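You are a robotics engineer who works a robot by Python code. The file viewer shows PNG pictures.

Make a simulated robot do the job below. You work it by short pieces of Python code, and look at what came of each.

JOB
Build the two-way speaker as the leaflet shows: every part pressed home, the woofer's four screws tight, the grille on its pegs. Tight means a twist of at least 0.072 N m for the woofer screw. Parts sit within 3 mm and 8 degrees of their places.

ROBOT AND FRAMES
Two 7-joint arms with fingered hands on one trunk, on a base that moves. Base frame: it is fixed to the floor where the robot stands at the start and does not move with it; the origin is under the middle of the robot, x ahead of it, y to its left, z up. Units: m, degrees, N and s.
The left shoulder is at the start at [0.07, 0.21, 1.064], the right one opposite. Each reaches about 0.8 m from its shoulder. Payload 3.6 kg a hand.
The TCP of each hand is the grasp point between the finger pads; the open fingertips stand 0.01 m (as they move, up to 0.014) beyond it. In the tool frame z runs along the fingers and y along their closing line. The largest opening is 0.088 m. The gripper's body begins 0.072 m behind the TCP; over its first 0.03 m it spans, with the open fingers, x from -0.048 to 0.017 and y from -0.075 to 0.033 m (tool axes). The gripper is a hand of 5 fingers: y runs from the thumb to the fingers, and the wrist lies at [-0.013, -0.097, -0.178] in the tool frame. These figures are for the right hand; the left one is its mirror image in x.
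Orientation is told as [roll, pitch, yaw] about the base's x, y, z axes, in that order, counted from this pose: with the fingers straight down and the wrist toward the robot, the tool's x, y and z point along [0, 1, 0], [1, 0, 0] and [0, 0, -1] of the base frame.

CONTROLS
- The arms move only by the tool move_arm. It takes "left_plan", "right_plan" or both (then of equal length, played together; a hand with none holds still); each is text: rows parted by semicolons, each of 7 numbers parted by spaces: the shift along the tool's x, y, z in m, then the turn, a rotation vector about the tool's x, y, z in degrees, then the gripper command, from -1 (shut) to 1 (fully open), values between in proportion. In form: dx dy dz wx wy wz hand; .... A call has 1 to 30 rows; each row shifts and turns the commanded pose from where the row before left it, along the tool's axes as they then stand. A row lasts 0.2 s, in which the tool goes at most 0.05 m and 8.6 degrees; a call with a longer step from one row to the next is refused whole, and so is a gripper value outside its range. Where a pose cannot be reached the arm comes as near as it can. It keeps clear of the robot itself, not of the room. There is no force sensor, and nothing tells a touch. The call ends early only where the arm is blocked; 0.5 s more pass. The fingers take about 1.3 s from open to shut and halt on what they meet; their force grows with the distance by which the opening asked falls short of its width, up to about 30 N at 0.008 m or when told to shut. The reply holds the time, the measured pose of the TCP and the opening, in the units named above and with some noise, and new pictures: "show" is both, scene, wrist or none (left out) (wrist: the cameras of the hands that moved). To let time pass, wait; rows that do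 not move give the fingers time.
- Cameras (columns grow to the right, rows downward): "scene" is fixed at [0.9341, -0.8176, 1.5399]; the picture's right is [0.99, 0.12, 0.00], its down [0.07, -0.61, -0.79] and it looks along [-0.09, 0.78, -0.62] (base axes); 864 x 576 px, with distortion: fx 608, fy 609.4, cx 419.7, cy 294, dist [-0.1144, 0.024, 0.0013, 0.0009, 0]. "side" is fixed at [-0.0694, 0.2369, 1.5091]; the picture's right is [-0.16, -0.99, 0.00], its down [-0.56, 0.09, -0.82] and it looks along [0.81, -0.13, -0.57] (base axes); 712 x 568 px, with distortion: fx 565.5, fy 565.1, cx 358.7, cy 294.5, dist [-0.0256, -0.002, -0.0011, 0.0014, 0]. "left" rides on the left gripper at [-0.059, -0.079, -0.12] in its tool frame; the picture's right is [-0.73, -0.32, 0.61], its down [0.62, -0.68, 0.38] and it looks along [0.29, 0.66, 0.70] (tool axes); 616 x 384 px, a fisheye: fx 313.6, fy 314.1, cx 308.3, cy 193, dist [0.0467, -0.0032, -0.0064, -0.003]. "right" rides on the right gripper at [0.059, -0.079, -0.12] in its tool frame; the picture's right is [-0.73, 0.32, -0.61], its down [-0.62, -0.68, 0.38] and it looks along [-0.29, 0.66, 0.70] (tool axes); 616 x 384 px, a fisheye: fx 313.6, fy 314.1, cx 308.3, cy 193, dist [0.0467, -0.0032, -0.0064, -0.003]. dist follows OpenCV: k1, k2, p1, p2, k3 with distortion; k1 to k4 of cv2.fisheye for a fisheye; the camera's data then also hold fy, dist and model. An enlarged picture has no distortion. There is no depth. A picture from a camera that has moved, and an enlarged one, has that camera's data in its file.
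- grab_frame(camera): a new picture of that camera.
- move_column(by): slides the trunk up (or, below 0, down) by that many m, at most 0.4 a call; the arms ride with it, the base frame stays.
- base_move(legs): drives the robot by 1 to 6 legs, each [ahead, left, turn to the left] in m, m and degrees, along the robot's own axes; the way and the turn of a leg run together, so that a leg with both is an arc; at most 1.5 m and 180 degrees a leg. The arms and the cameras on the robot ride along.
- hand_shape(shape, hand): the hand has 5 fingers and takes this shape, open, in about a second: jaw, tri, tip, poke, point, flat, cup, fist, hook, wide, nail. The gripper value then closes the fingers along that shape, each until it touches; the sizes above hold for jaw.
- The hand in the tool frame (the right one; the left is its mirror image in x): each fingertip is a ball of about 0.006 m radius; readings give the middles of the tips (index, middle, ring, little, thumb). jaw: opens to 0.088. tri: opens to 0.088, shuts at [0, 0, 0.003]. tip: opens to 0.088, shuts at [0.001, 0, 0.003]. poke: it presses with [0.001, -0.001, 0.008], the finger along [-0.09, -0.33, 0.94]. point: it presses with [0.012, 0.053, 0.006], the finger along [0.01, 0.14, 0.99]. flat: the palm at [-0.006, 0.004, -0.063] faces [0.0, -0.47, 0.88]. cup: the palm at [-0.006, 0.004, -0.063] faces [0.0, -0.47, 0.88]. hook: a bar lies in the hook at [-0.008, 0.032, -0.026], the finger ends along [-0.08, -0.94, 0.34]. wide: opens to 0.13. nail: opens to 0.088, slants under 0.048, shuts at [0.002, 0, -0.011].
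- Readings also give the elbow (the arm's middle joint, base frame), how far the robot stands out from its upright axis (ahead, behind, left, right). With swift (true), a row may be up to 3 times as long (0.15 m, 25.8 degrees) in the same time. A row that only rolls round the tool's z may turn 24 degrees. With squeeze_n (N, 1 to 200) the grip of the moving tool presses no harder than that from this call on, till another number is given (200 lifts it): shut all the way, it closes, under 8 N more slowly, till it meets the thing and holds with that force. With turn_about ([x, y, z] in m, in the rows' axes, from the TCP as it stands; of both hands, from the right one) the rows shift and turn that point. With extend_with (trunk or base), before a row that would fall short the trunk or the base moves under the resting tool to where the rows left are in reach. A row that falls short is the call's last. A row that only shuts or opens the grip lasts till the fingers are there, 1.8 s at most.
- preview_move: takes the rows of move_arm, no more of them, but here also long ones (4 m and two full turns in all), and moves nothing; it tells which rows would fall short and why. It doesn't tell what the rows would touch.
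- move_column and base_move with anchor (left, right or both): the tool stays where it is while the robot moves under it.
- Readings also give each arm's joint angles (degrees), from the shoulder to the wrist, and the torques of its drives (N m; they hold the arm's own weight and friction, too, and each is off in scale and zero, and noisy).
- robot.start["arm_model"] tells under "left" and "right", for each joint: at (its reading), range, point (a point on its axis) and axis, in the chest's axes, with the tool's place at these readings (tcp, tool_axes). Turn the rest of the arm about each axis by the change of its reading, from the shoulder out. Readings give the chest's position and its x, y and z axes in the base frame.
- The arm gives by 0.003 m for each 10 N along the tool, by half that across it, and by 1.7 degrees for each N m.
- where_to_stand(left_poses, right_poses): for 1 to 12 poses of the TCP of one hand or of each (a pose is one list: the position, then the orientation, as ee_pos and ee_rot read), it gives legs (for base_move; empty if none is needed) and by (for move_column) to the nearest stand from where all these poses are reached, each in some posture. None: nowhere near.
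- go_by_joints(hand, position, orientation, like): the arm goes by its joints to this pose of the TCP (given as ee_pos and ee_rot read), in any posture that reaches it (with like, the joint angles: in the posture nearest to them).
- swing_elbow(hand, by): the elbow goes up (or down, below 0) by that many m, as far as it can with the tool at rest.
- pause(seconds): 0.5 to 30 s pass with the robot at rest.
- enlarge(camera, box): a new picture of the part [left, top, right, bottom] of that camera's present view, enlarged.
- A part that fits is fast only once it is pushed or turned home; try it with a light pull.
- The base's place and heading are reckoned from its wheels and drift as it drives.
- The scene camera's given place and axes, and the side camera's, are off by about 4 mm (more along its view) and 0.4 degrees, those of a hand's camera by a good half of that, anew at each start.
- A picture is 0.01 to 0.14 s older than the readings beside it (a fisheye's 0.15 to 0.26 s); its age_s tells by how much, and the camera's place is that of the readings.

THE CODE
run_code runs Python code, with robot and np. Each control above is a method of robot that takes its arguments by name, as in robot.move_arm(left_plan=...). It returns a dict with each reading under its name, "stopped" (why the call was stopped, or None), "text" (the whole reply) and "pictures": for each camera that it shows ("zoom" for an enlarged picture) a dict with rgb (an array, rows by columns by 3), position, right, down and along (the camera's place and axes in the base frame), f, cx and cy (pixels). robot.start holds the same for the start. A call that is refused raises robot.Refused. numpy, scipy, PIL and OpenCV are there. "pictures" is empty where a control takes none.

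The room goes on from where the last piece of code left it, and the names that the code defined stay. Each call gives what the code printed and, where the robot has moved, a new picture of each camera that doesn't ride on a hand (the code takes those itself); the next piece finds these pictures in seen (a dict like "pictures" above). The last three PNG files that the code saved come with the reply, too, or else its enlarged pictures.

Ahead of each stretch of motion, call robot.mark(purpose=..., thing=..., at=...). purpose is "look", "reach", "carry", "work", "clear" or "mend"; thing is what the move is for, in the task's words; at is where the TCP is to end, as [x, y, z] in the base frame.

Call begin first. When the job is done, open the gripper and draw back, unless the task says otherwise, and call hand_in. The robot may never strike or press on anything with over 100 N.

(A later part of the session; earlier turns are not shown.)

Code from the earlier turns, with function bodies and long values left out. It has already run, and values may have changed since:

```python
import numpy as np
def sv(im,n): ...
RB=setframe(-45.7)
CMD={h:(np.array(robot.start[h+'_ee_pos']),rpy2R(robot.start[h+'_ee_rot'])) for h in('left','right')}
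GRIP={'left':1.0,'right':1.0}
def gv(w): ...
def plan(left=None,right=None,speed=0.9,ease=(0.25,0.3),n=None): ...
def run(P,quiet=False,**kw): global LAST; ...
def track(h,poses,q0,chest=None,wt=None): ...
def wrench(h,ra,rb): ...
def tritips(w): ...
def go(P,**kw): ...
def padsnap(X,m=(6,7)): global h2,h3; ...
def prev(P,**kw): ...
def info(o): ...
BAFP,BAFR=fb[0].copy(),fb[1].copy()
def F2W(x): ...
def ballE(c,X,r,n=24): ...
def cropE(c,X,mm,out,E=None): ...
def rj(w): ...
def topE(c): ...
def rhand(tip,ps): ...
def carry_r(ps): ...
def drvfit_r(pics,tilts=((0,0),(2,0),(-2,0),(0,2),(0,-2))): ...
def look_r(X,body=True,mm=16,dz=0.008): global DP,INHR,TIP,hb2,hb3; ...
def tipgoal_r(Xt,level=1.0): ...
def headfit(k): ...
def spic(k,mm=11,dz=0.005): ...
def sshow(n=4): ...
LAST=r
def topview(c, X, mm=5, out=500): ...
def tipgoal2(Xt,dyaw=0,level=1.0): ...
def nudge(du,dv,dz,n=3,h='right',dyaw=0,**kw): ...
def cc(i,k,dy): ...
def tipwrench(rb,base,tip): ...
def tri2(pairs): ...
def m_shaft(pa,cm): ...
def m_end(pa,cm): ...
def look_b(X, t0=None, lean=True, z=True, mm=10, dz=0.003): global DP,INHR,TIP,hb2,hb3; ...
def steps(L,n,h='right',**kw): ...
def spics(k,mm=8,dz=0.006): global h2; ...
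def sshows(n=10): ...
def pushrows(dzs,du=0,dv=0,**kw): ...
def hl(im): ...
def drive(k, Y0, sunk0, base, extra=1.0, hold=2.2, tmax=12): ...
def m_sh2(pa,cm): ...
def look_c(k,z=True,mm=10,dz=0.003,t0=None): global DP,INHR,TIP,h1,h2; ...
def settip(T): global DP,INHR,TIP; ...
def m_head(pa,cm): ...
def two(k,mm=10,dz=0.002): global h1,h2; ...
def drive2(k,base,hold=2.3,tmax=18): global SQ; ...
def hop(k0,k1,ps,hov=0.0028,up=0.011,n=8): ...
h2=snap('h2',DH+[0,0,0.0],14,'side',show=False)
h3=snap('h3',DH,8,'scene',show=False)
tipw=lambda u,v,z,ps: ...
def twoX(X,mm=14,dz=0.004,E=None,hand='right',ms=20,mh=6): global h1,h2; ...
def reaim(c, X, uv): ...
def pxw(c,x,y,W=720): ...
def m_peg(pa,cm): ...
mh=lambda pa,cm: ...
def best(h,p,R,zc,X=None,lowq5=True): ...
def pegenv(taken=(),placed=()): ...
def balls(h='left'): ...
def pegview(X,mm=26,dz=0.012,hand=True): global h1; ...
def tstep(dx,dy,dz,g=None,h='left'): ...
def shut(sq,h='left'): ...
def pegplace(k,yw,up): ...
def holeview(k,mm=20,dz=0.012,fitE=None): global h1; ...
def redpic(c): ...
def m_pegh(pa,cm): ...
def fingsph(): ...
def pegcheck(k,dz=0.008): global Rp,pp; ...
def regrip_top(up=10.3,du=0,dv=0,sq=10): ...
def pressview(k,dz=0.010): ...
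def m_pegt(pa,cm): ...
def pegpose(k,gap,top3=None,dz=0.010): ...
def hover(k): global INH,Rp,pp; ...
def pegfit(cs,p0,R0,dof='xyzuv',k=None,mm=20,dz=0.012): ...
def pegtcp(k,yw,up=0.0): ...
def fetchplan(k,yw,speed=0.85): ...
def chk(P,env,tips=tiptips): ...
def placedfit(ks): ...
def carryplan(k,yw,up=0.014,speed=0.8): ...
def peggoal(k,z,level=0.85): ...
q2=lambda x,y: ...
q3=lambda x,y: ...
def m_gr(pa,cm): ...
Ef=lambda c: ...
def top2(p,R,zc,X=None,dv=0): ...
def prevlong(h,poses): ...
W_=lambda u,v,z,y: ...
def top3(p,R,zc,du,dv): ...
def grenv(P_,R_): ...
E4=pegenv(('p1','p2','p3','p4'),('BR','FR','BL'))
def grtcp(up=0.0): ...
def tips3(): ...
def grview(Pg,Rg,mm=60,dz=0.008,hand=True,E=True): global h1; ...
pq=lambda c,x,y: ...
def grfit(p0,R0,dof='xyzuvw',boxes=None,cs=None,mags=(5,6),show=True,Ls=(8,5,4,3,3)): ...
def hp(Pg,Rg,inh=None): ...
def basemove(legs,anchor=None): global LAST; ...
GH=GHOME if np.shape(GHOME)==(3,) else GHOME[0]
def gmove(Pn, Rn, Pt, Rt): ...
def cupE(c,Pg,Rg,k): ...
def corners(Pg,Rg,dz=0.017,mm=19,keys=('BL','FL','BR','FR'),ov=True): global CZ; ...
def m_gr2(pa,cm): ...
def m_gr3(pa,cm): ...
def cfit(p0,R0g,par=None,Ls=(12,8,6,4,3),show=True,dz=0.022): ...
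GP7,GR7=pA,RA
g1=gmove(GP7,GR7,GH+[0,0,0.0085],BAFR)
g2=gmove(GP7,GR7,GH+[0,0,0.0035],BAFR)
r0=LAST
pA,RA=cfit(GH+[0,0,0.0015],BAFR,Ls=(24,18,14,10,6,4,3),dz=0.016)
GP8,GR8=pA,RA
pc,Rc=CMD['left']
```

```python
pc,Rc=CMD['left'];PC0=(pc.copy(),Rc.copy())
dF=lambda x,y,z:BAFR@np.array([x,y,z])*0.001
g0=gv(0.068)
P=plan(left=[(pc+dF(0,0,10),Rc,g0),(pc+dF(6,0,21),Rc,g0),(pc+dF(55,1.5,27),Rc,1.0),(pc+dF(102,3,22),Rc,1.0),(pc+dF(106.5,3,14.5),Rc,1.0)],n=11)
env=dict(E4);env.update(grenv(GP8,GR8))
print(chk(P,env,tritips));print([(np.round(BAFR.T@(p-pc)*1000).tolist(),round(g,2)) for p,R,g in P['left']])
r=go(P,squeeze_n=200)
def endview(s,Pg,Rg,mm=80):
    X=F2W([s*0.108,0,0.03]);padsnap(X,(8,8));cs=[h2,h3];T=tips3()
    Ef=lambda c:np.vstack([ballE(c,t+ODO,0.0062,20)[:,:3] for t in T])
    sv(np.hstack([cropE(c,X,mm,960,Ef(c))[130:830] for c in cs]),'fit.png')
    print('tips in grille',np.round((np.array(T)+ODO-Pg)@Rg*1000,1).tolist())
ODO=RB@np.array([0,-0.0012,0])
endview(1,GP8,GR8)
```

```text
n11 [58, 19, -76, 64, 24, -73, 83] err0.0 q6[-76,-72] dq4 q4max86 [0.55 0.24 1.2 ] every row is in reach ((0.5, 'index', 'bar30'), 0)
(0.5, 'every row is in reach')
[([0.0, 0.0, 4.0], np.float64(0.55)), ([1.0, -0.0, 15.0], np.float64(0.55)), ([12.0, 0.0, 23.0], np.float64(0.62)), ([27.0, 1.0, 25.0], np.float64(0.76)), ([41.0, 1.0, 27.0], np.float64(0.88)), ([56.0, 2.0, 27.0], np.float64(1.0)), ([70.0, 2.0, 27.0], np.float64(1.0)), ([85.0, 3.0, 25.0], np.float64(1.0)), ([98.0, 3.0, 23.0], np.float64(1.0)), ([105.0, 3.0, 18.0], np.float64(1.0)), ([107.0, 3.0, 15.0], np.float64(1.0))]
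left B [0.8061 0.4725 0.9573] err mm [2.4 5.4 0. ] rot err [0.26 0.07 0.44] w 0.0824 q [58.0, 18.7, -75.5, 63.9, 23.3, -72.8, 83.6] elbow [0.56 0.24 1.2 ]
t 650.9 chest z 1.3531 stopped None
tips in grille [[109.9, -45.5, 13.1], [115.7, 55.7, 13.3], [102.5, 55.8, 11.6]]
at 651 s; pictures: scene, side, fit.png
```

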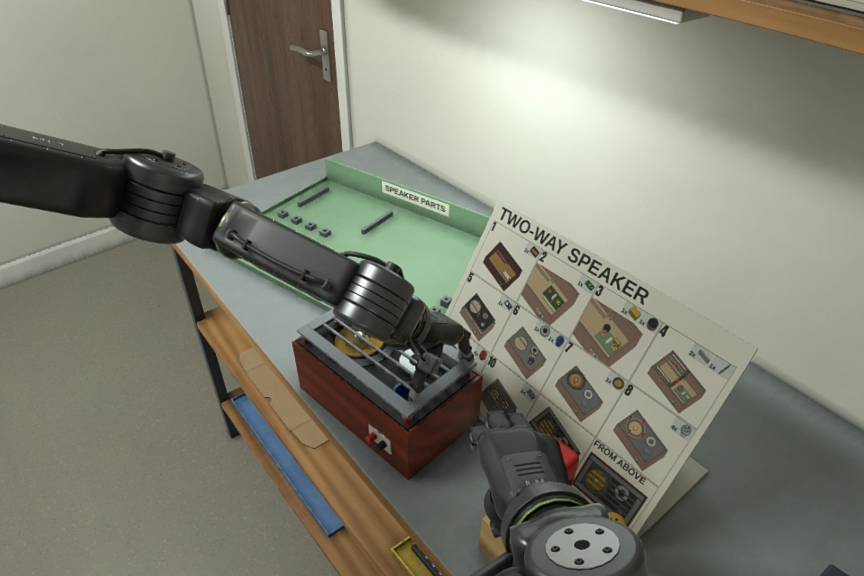

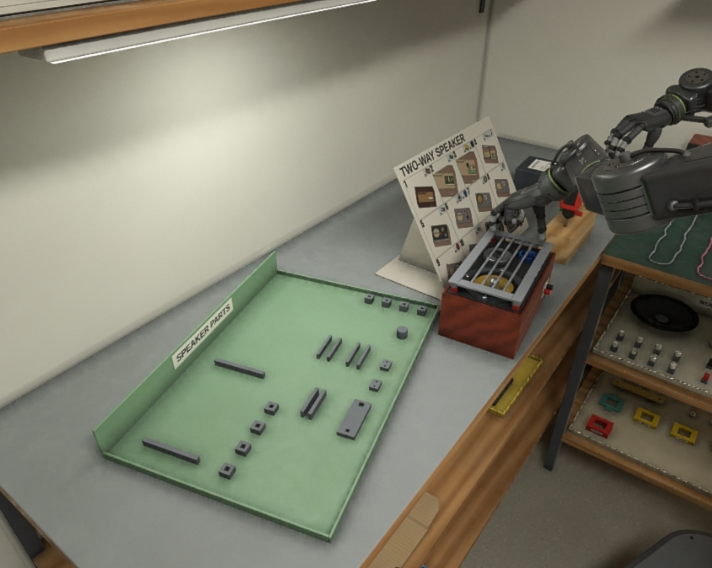

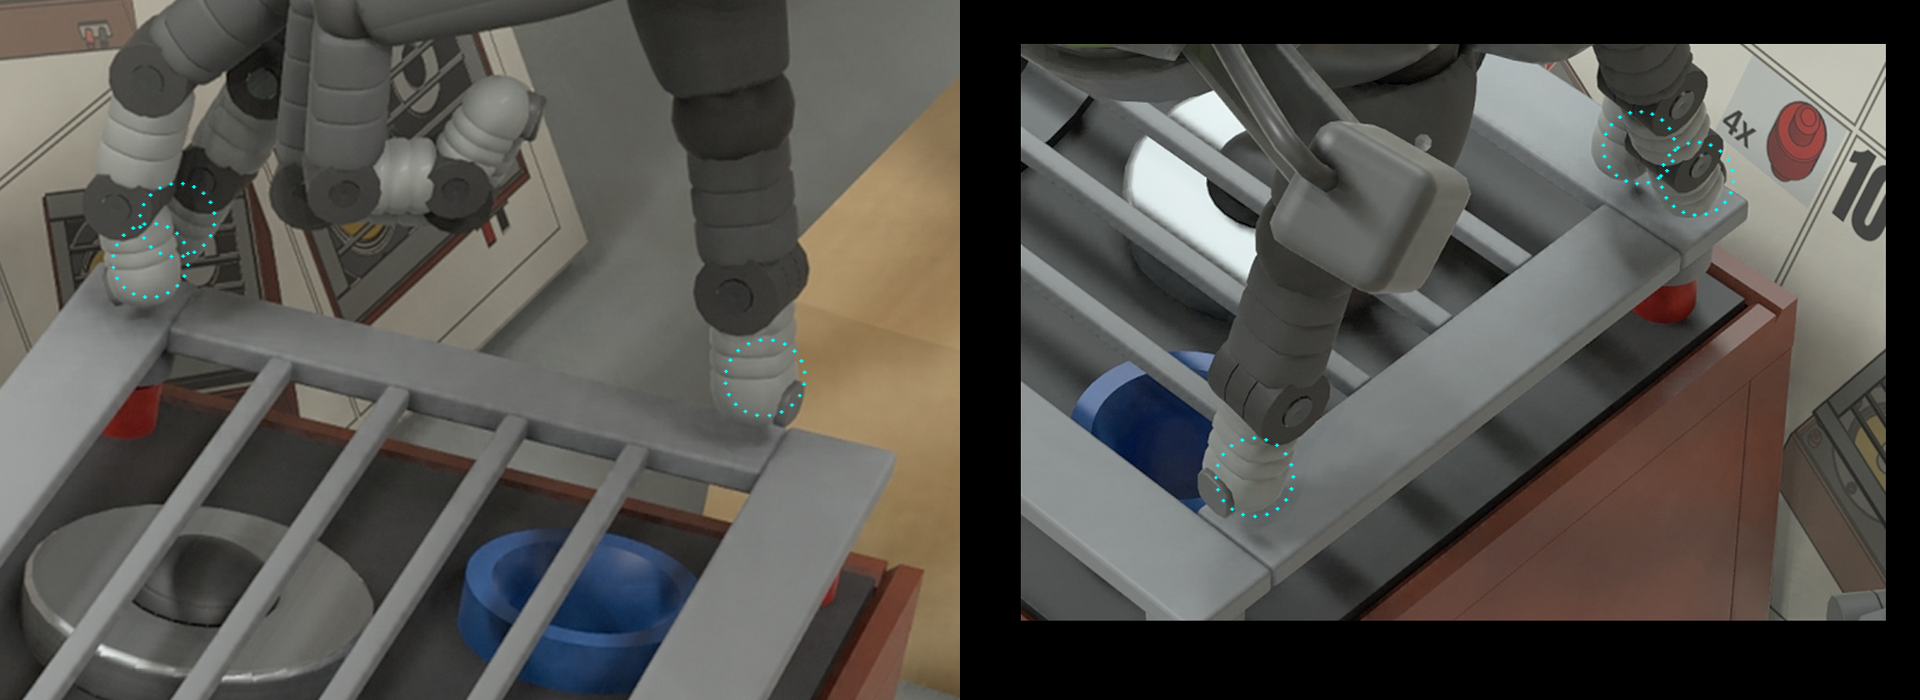

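```python
r0=LAST;PR0=(CMD['left'][0].copy(),CMD['left'][1].copy())
r=steps([(0,0,-4),(-2,0,-16)],n=7,h='left',squeeze_n=200)
print(np.round(wrench('left',r0,LAST)[0],1),LAST['left_fingertips'])
endview(1,GP8,GR8)
corners(GH,BAFR,dz=0.016,mm=24)
pA,RA=cfit(GH+[0,0,0.0002],BAFR,Ls=(18,14,10,6,4,3),dz=0.016)
```

```text
left B [0.8055 0.4725 0.9495] err mm [3.8 5.5 8.2] rot err [1.41 0.13 0.3 ] w 0.0806 q [57.3, 17.8, -75.7, 61.8, 21.7, -71.0, 84.0] elbow [0.56 0.24 1.2 ]
t 652.9 chest z 1.3533 stopped None
[ -2.6   0.2 -17.4] [[-0.0061, 0.0504, 0.0015], [0.0071, 0.0515, 0.0013], [0.0207, -0.0062, -0.0478], [0.0313, -0.0074, -0.0517], [0.0, -0.0517, -0.0005]]
tips in grille [[109.0, -46.3, 6.0], [115.3, 55.8, 6.5], [102.1, 56.9, 6.9]]
B [0.6979 0.4524 0.9418] rot [0.01 0.21 7.34] par [] n [45, 53, 20, 29, 23, 47] med|r| 0.57 in 0.76 sd [0.04 0.05 0.04 0.5  0.54 0.27]
cup-peg mm (F) {'BL': [-0.15, -0.05, 0.08], 'FL': [-0.04, -0.01, 0.16], 'BR': [-0.37, 0.52, -1.05], 'FR': [-0.28, 0.48, -0.99]}
at 654 s; pictures: scene, side, fit.png, a.png
```

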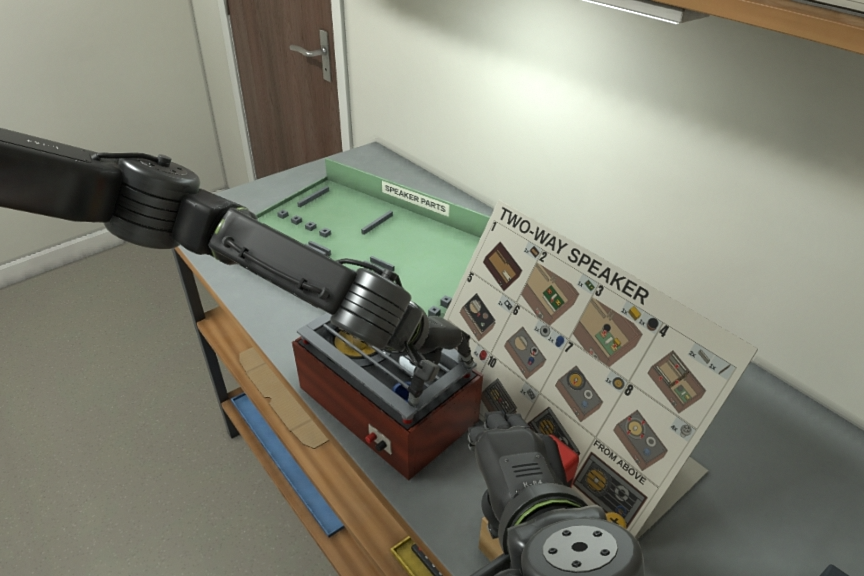

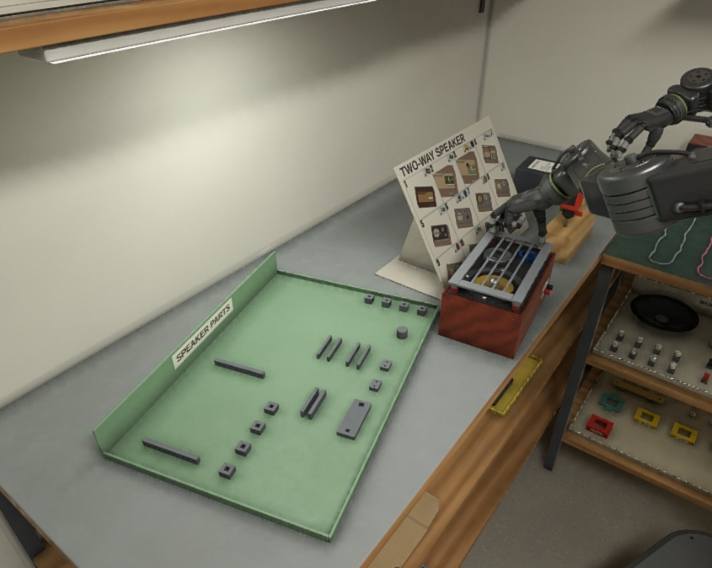

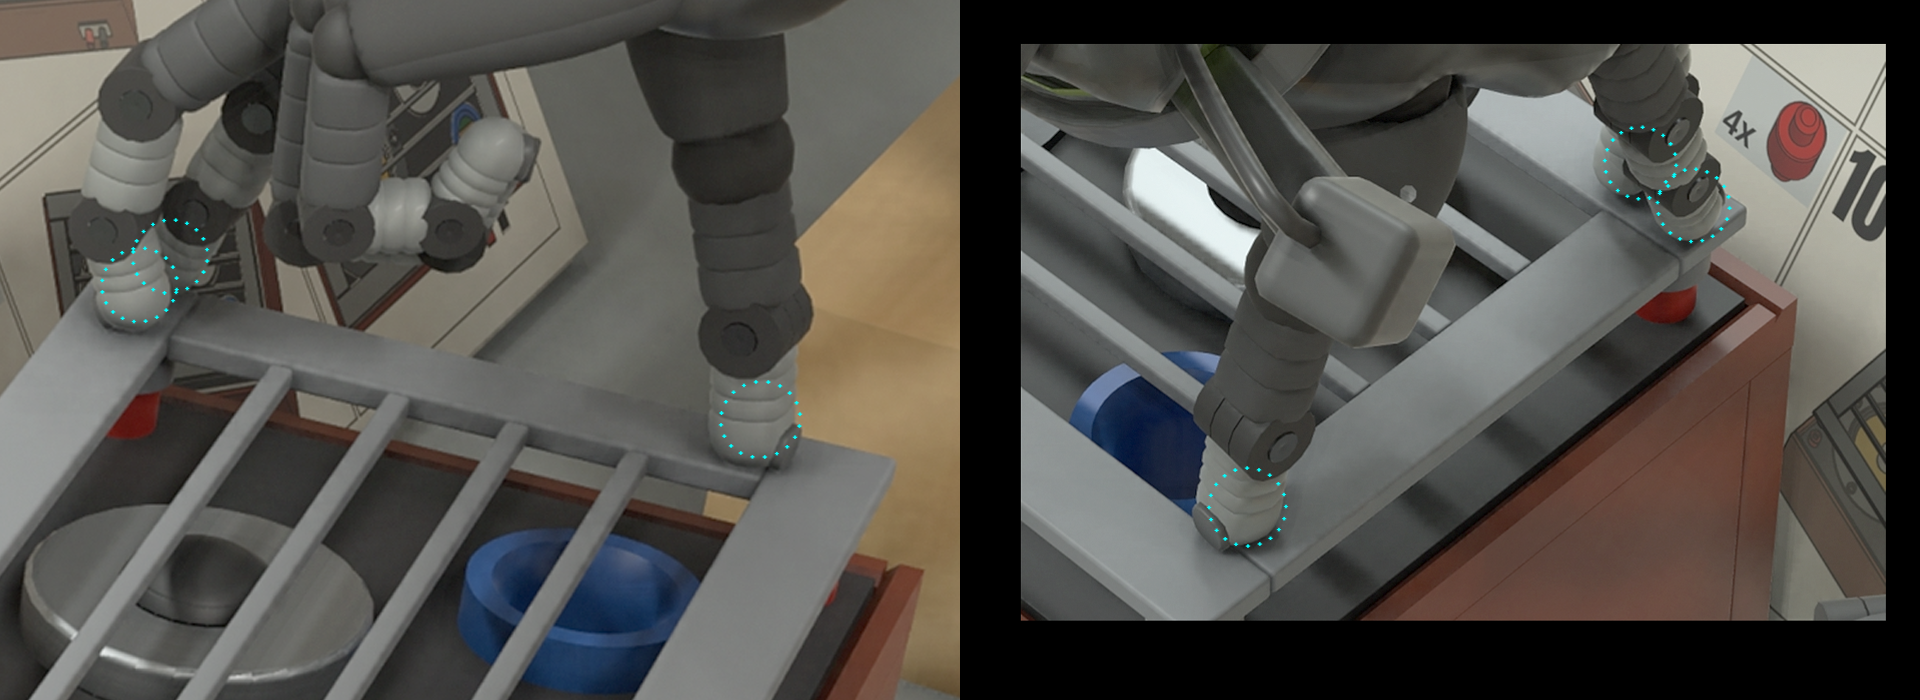

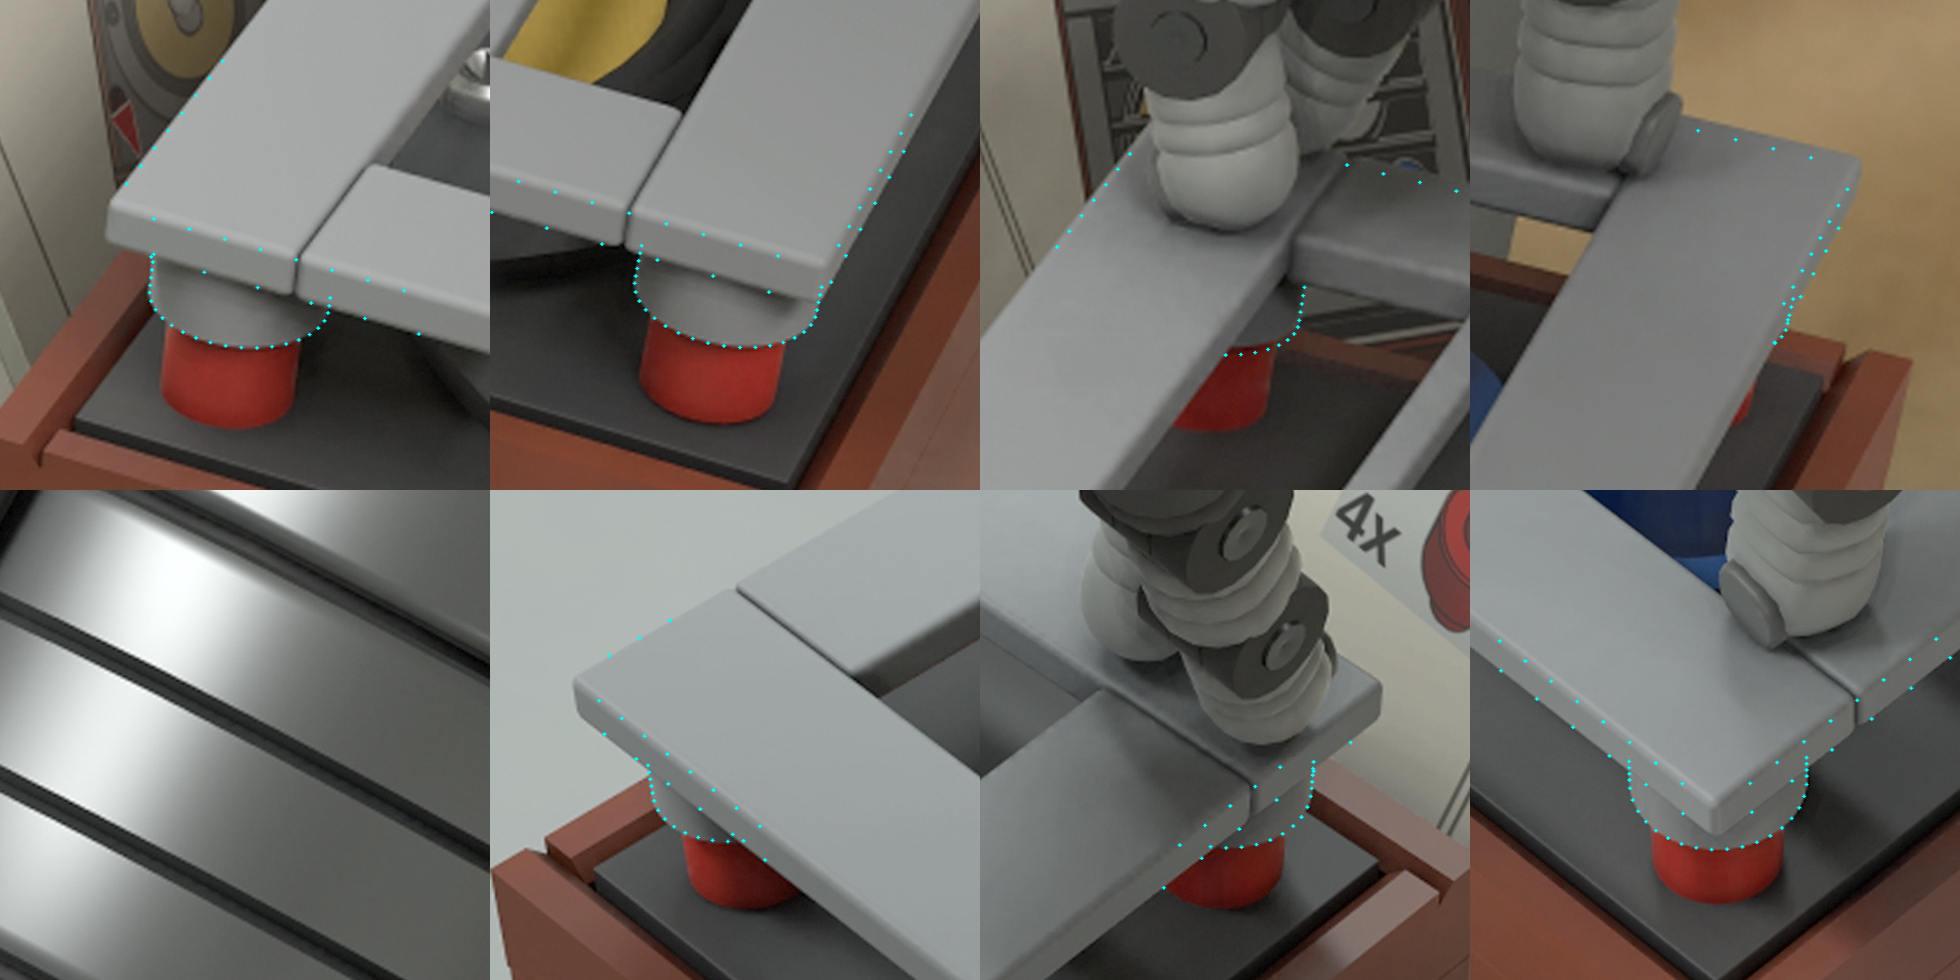

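```python
r=steps([(-1.0,0,-6)],n=4,h='left',squeeze_n=200)
print(np.round(wrench('left',r0,LAST)[0],1),LAST['left_fingertips'])
corners(GH,BAFR,dz=0.016,mm=24)
pA,RA=cfit(pA,RA,Ls=(14,10,6,4,3),dz=0.016)
```

```text
left B [0.8057 0.4733 0.9494] err mm [ 5.   6.2 14.2] rot err [ 1.65 -0.01  0.18] w 0.0798 q [57.3, 17.5, -75.6, 60.8, 21.5, -70.4, 83.8] elbow [0.56 0.23 1.2 ]
t 657.6 chest z 1.3537 stopped None
[  0.9   3.9 -32.4] [[-0.0061, 0.0504, 0.0015], [0.0082, 0.0505, 0.0033], [0.0207, -0.0062, -0.0478], [0.0313, -0.0074, -0.0517], [0.0, -0.0517, -0.0005]]
B [0.6979 0.4524 0.9416] rot [0.02 0.22 7.35] par [] n [45, 53, 20, 28, 23, 49] med|r| 0.49 in 0.73 sd [0.04 0.05 0.03 0.49 0.54 0.26]
cup-peg mm (F) {'BL': [-0.16, -0.05, -0.03], 'FL': [-0.02, -0.01, 0.03], 'BR': [-0.38, 0.56, -1.19], 'FR': [-0.26, 0.52, -1.15]}
at 658 s; pictures: scene, side, a.png
```

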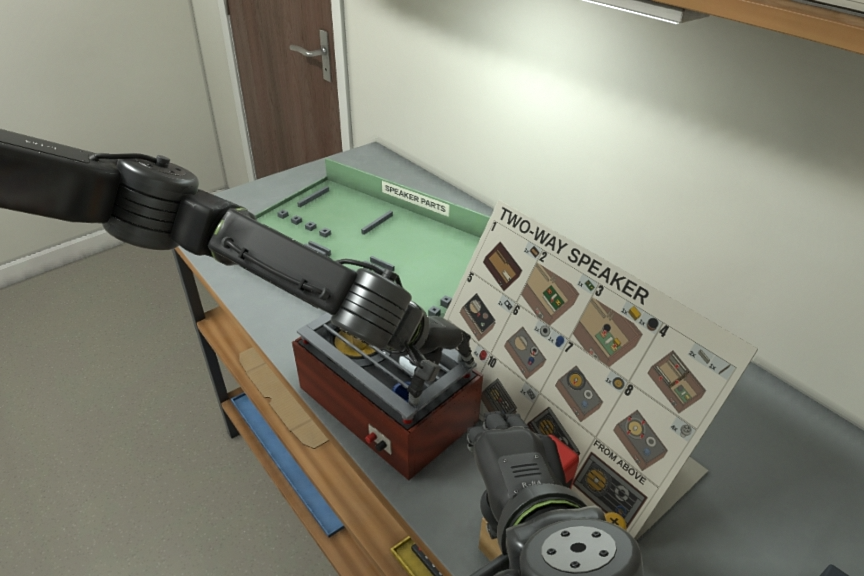

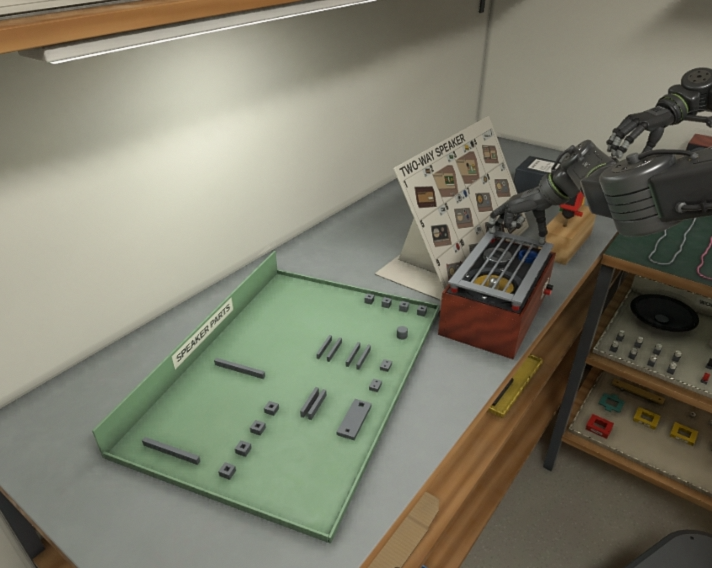

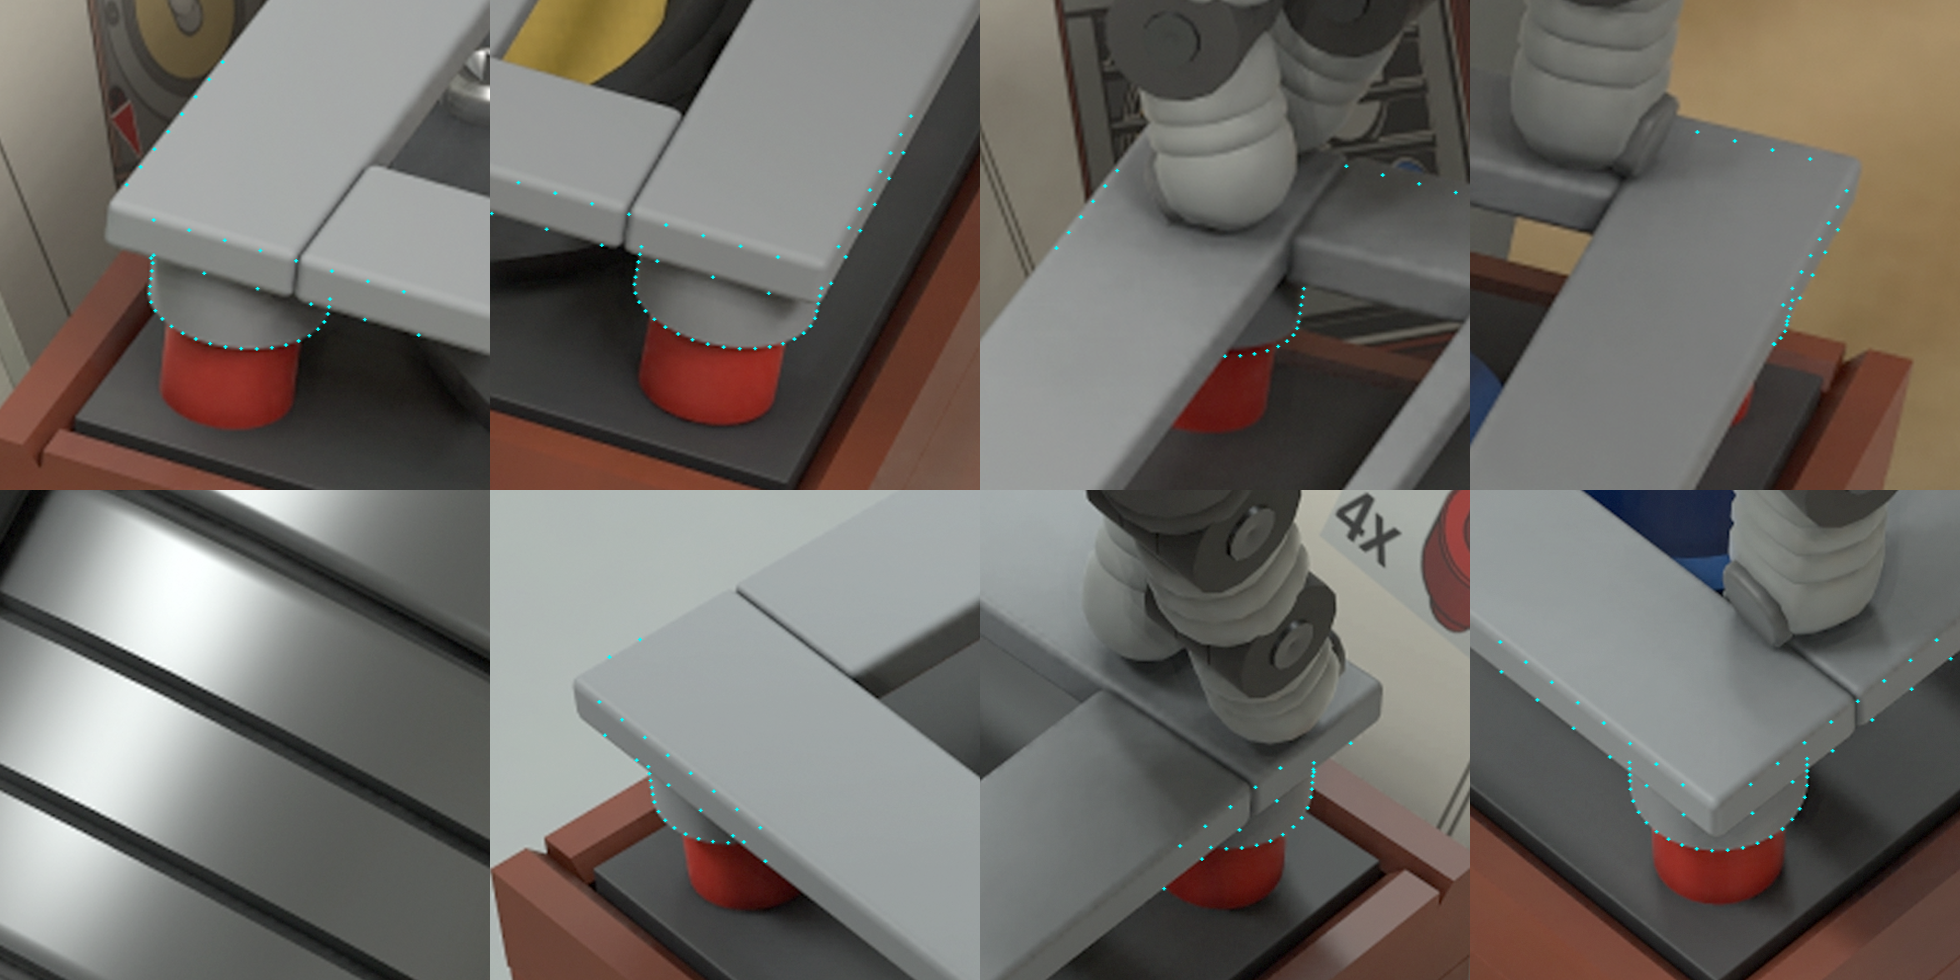

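```python
pc,Rc=PC0
robot.mark(purpose='work',thing='grille',at=[float(x) for x in F2W([-0.105,0.005,0.030])])
P=plan(left=[(pc+dF(105.5,3,10),Rc,1.0),(pc+dF(99,3,22),Rc,1.0),(pc+dF(0,3.5,30),Rc,1.0),(pc+dF(-99,4,22),Rc,1.0),(pc+dF(-105.5,4,14),Rc,1.0)],n=14)
print(prev(P),[np.round(BAFR.T@(p-pc)*1000).tolist() for p,R,g in P['left']])
o=track('left',[(a,b) for a,b,_ in P['left']],LAST['left_joint angles']);print(info(o))
r=go(P,squeeze_n=200)
endview(-1,pA,RA)
corners(GH,BAFR,dz=0.016,mm=24)
pA,RA=cfit(pA,RA,Ls=(14,10,6,4,3),dz=0.016)
```

```text
every row is in reach [[105.0, 3.0, -3.0], [105.0, 3.0, 10.0], [94.0, 3.0, 23.0], [72.0, 3.0, 27.0], [51.0, 3.0, 29.0], [29.0, 3.0, 30.0], [8.0, 3.0, 30.0], [-14.0, 4.0, 30.0], [-35.0, 4.0, 29.0], [-56.0, 4.0, 28.0], [-77.0, 4.0, 26.0], [-94.0, 4.0, 23.0], [-103.0, 4.0, 17.0], [-106.0, 4.0, 14.0]]
n14 [47, 55, -73, 96, 26, -66, 84] err0.0 q6[-75,-66] dq5 q4max96
left B [0.594  0.4445 0.9559] err mm [ 0.7  3.1 -0.8] rot err [ 0.25 -0.02  0.34] w 0.0826 q [46.8, 56.0, -72.9, 97.2, 24.8, -66.7, 85.4] elbow [0.35 0.2  1.23]
t 661.4 chest z 1.355 stopped None
tips in grille [[-104.4, -47.2, 12.1], [-97.9, 54.6, 12.6], [-110.2, 55.1, 11.2]]
B [0.6979 0.4524 0.9417] rot [0.02 0.18 7.32] par [] n [42, 53, 19, 30, 27, 45] med|r| 0.55 in 0.78 sd [0.03 0.05 0.04 0.53 0.4  0.27]
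cup-peg mm (F) {'BL': [-0.11, -0.06, -0.0], 'FL': [-0.02, -0.02, 0.06], 'BR': [-0.33, 0.45, -1.0], 'FR': [-0.26, 0.41, -0.96]}
at 661 s; pictures: scene, side, fit.png, a.png
```

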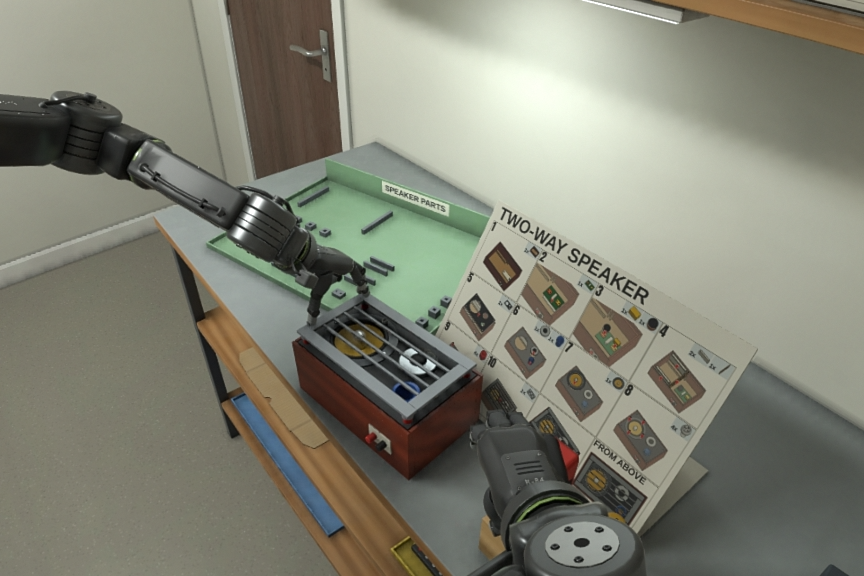

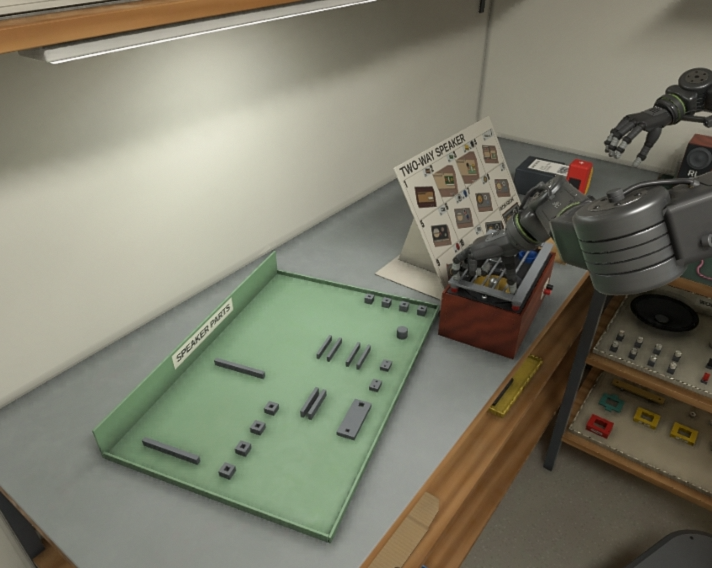

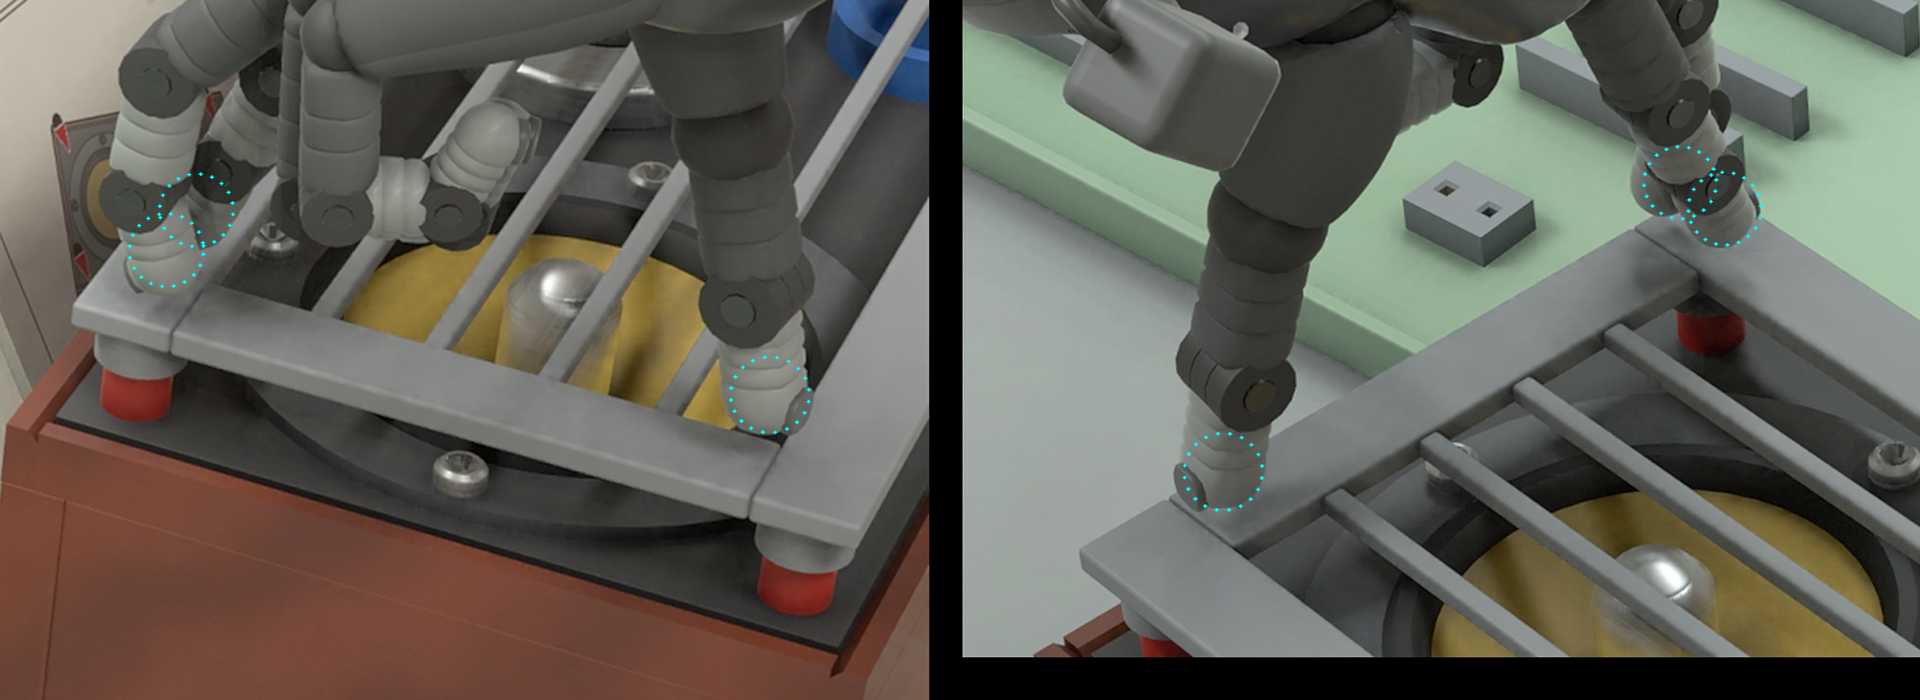

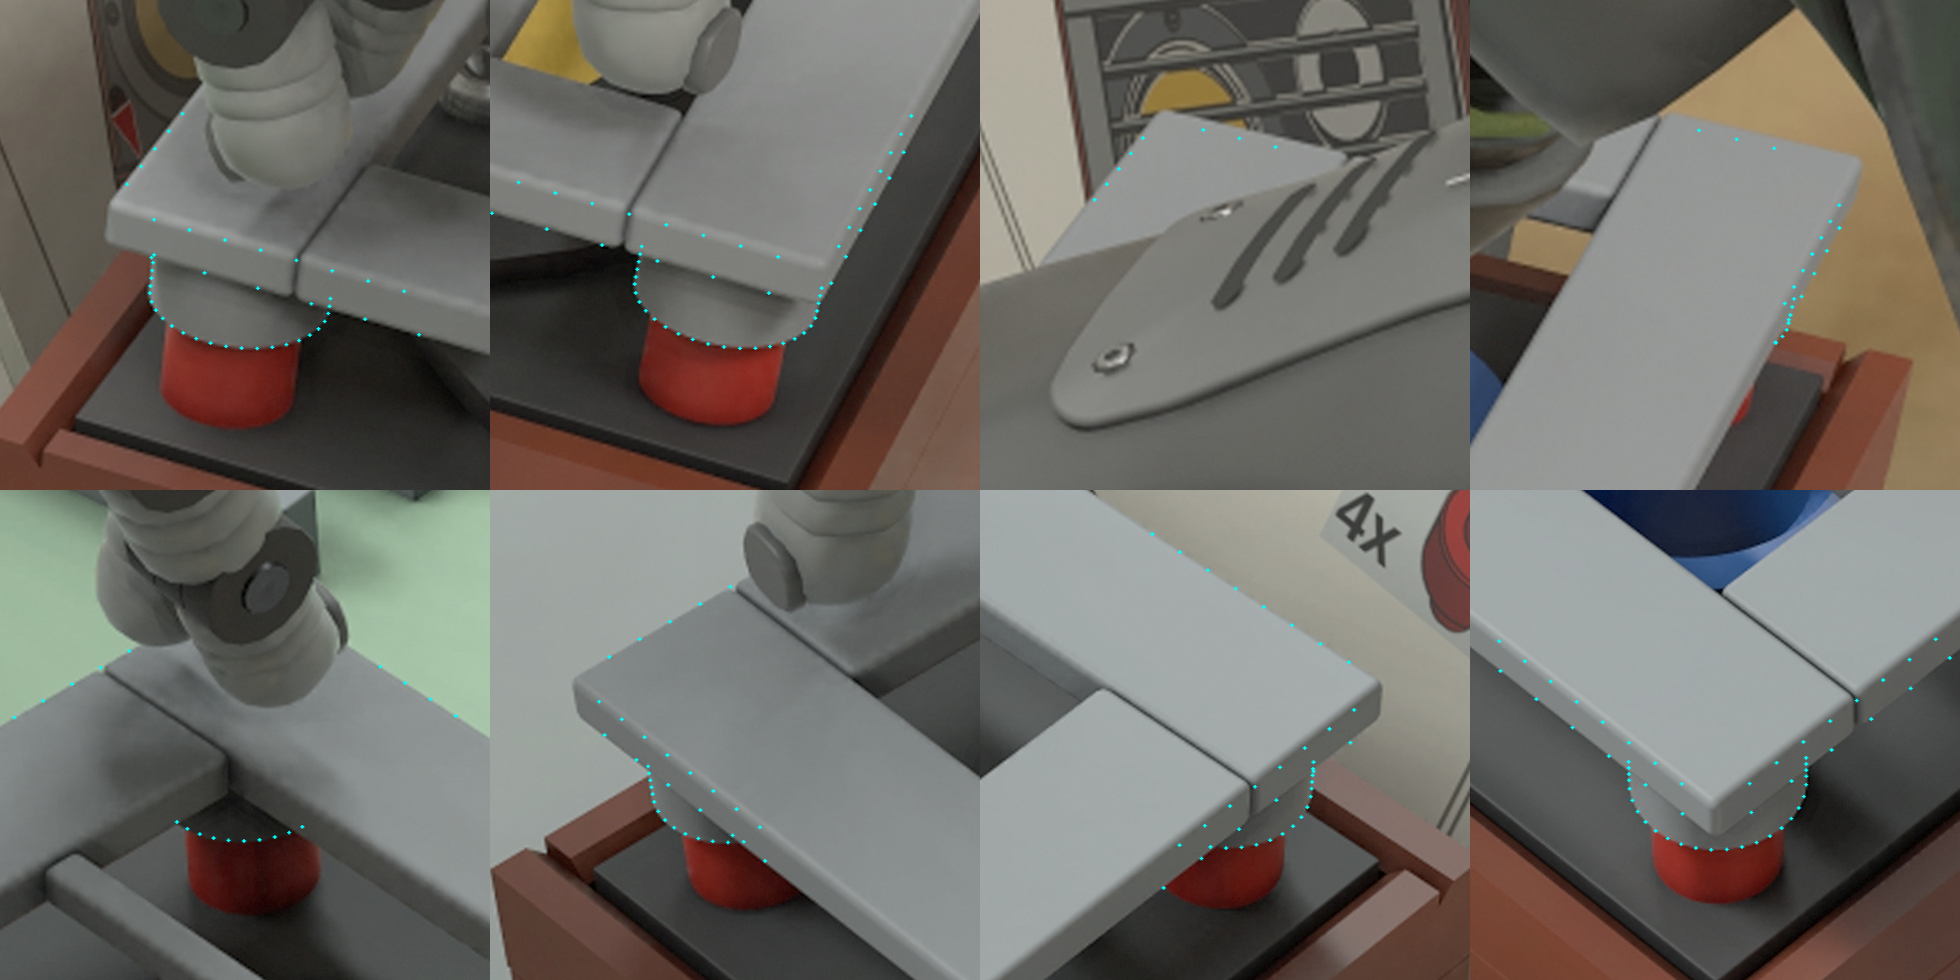

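```python
r0=LAST
r=steps([(-0.7,0,-4),(-2.5,0,-22)],n=9,h='left',squeeze_n=200)
print(np.round(wrench('left',r0,LAST)[0],1),LAST['left_fingertips'])
corners(GH,BAFR,dz=0.016,mm=24)
pA,RA=cfit(pA,RA,Ls=(14,10,6,4,3),dz=0.016)
```

```text
left B [0.5943 0.4447 0.9507] err mm [ 3.5  3.4 16. ] rot err [1.94 0.15 0.42] w 0.0825 q [47.1, 55.2, -74.8, 95.4, 22.5, -64.9, 87.3] elbow [0.36 0.2  1.22]
t 663.8 chest z 1.3535 stopped None
[  0.1   3.5 -30.8] [[-0.0061, 0.0504, 0.0015], [0.0081, 0.0499, 0.0019], [0.0207, -0.0062, -0.0478], [0.0313, -0.0074, -0.0517], [0.0008, -0.0511, 0.0016]]
B [0.6979 0.4524 0.9417] rot [0.05 0.02 7.3 ] par [] n [41, 52, 16, 30, 30, 45] med|r| 0.52 in 0.76 sd [0.03 0.05 0.04 0.51 0.42 0.26]
cup-peg mm (F) {'BL': [-0.08, -0.02, -0.3], 'FL': [-0.04, 0.02, -0.31], 'BR': [-0.3, 0.41, -0.69], 'FR': [-0.28, 0.37, -0.72]}
at 664 s; pictures: scene, side, a.png
```

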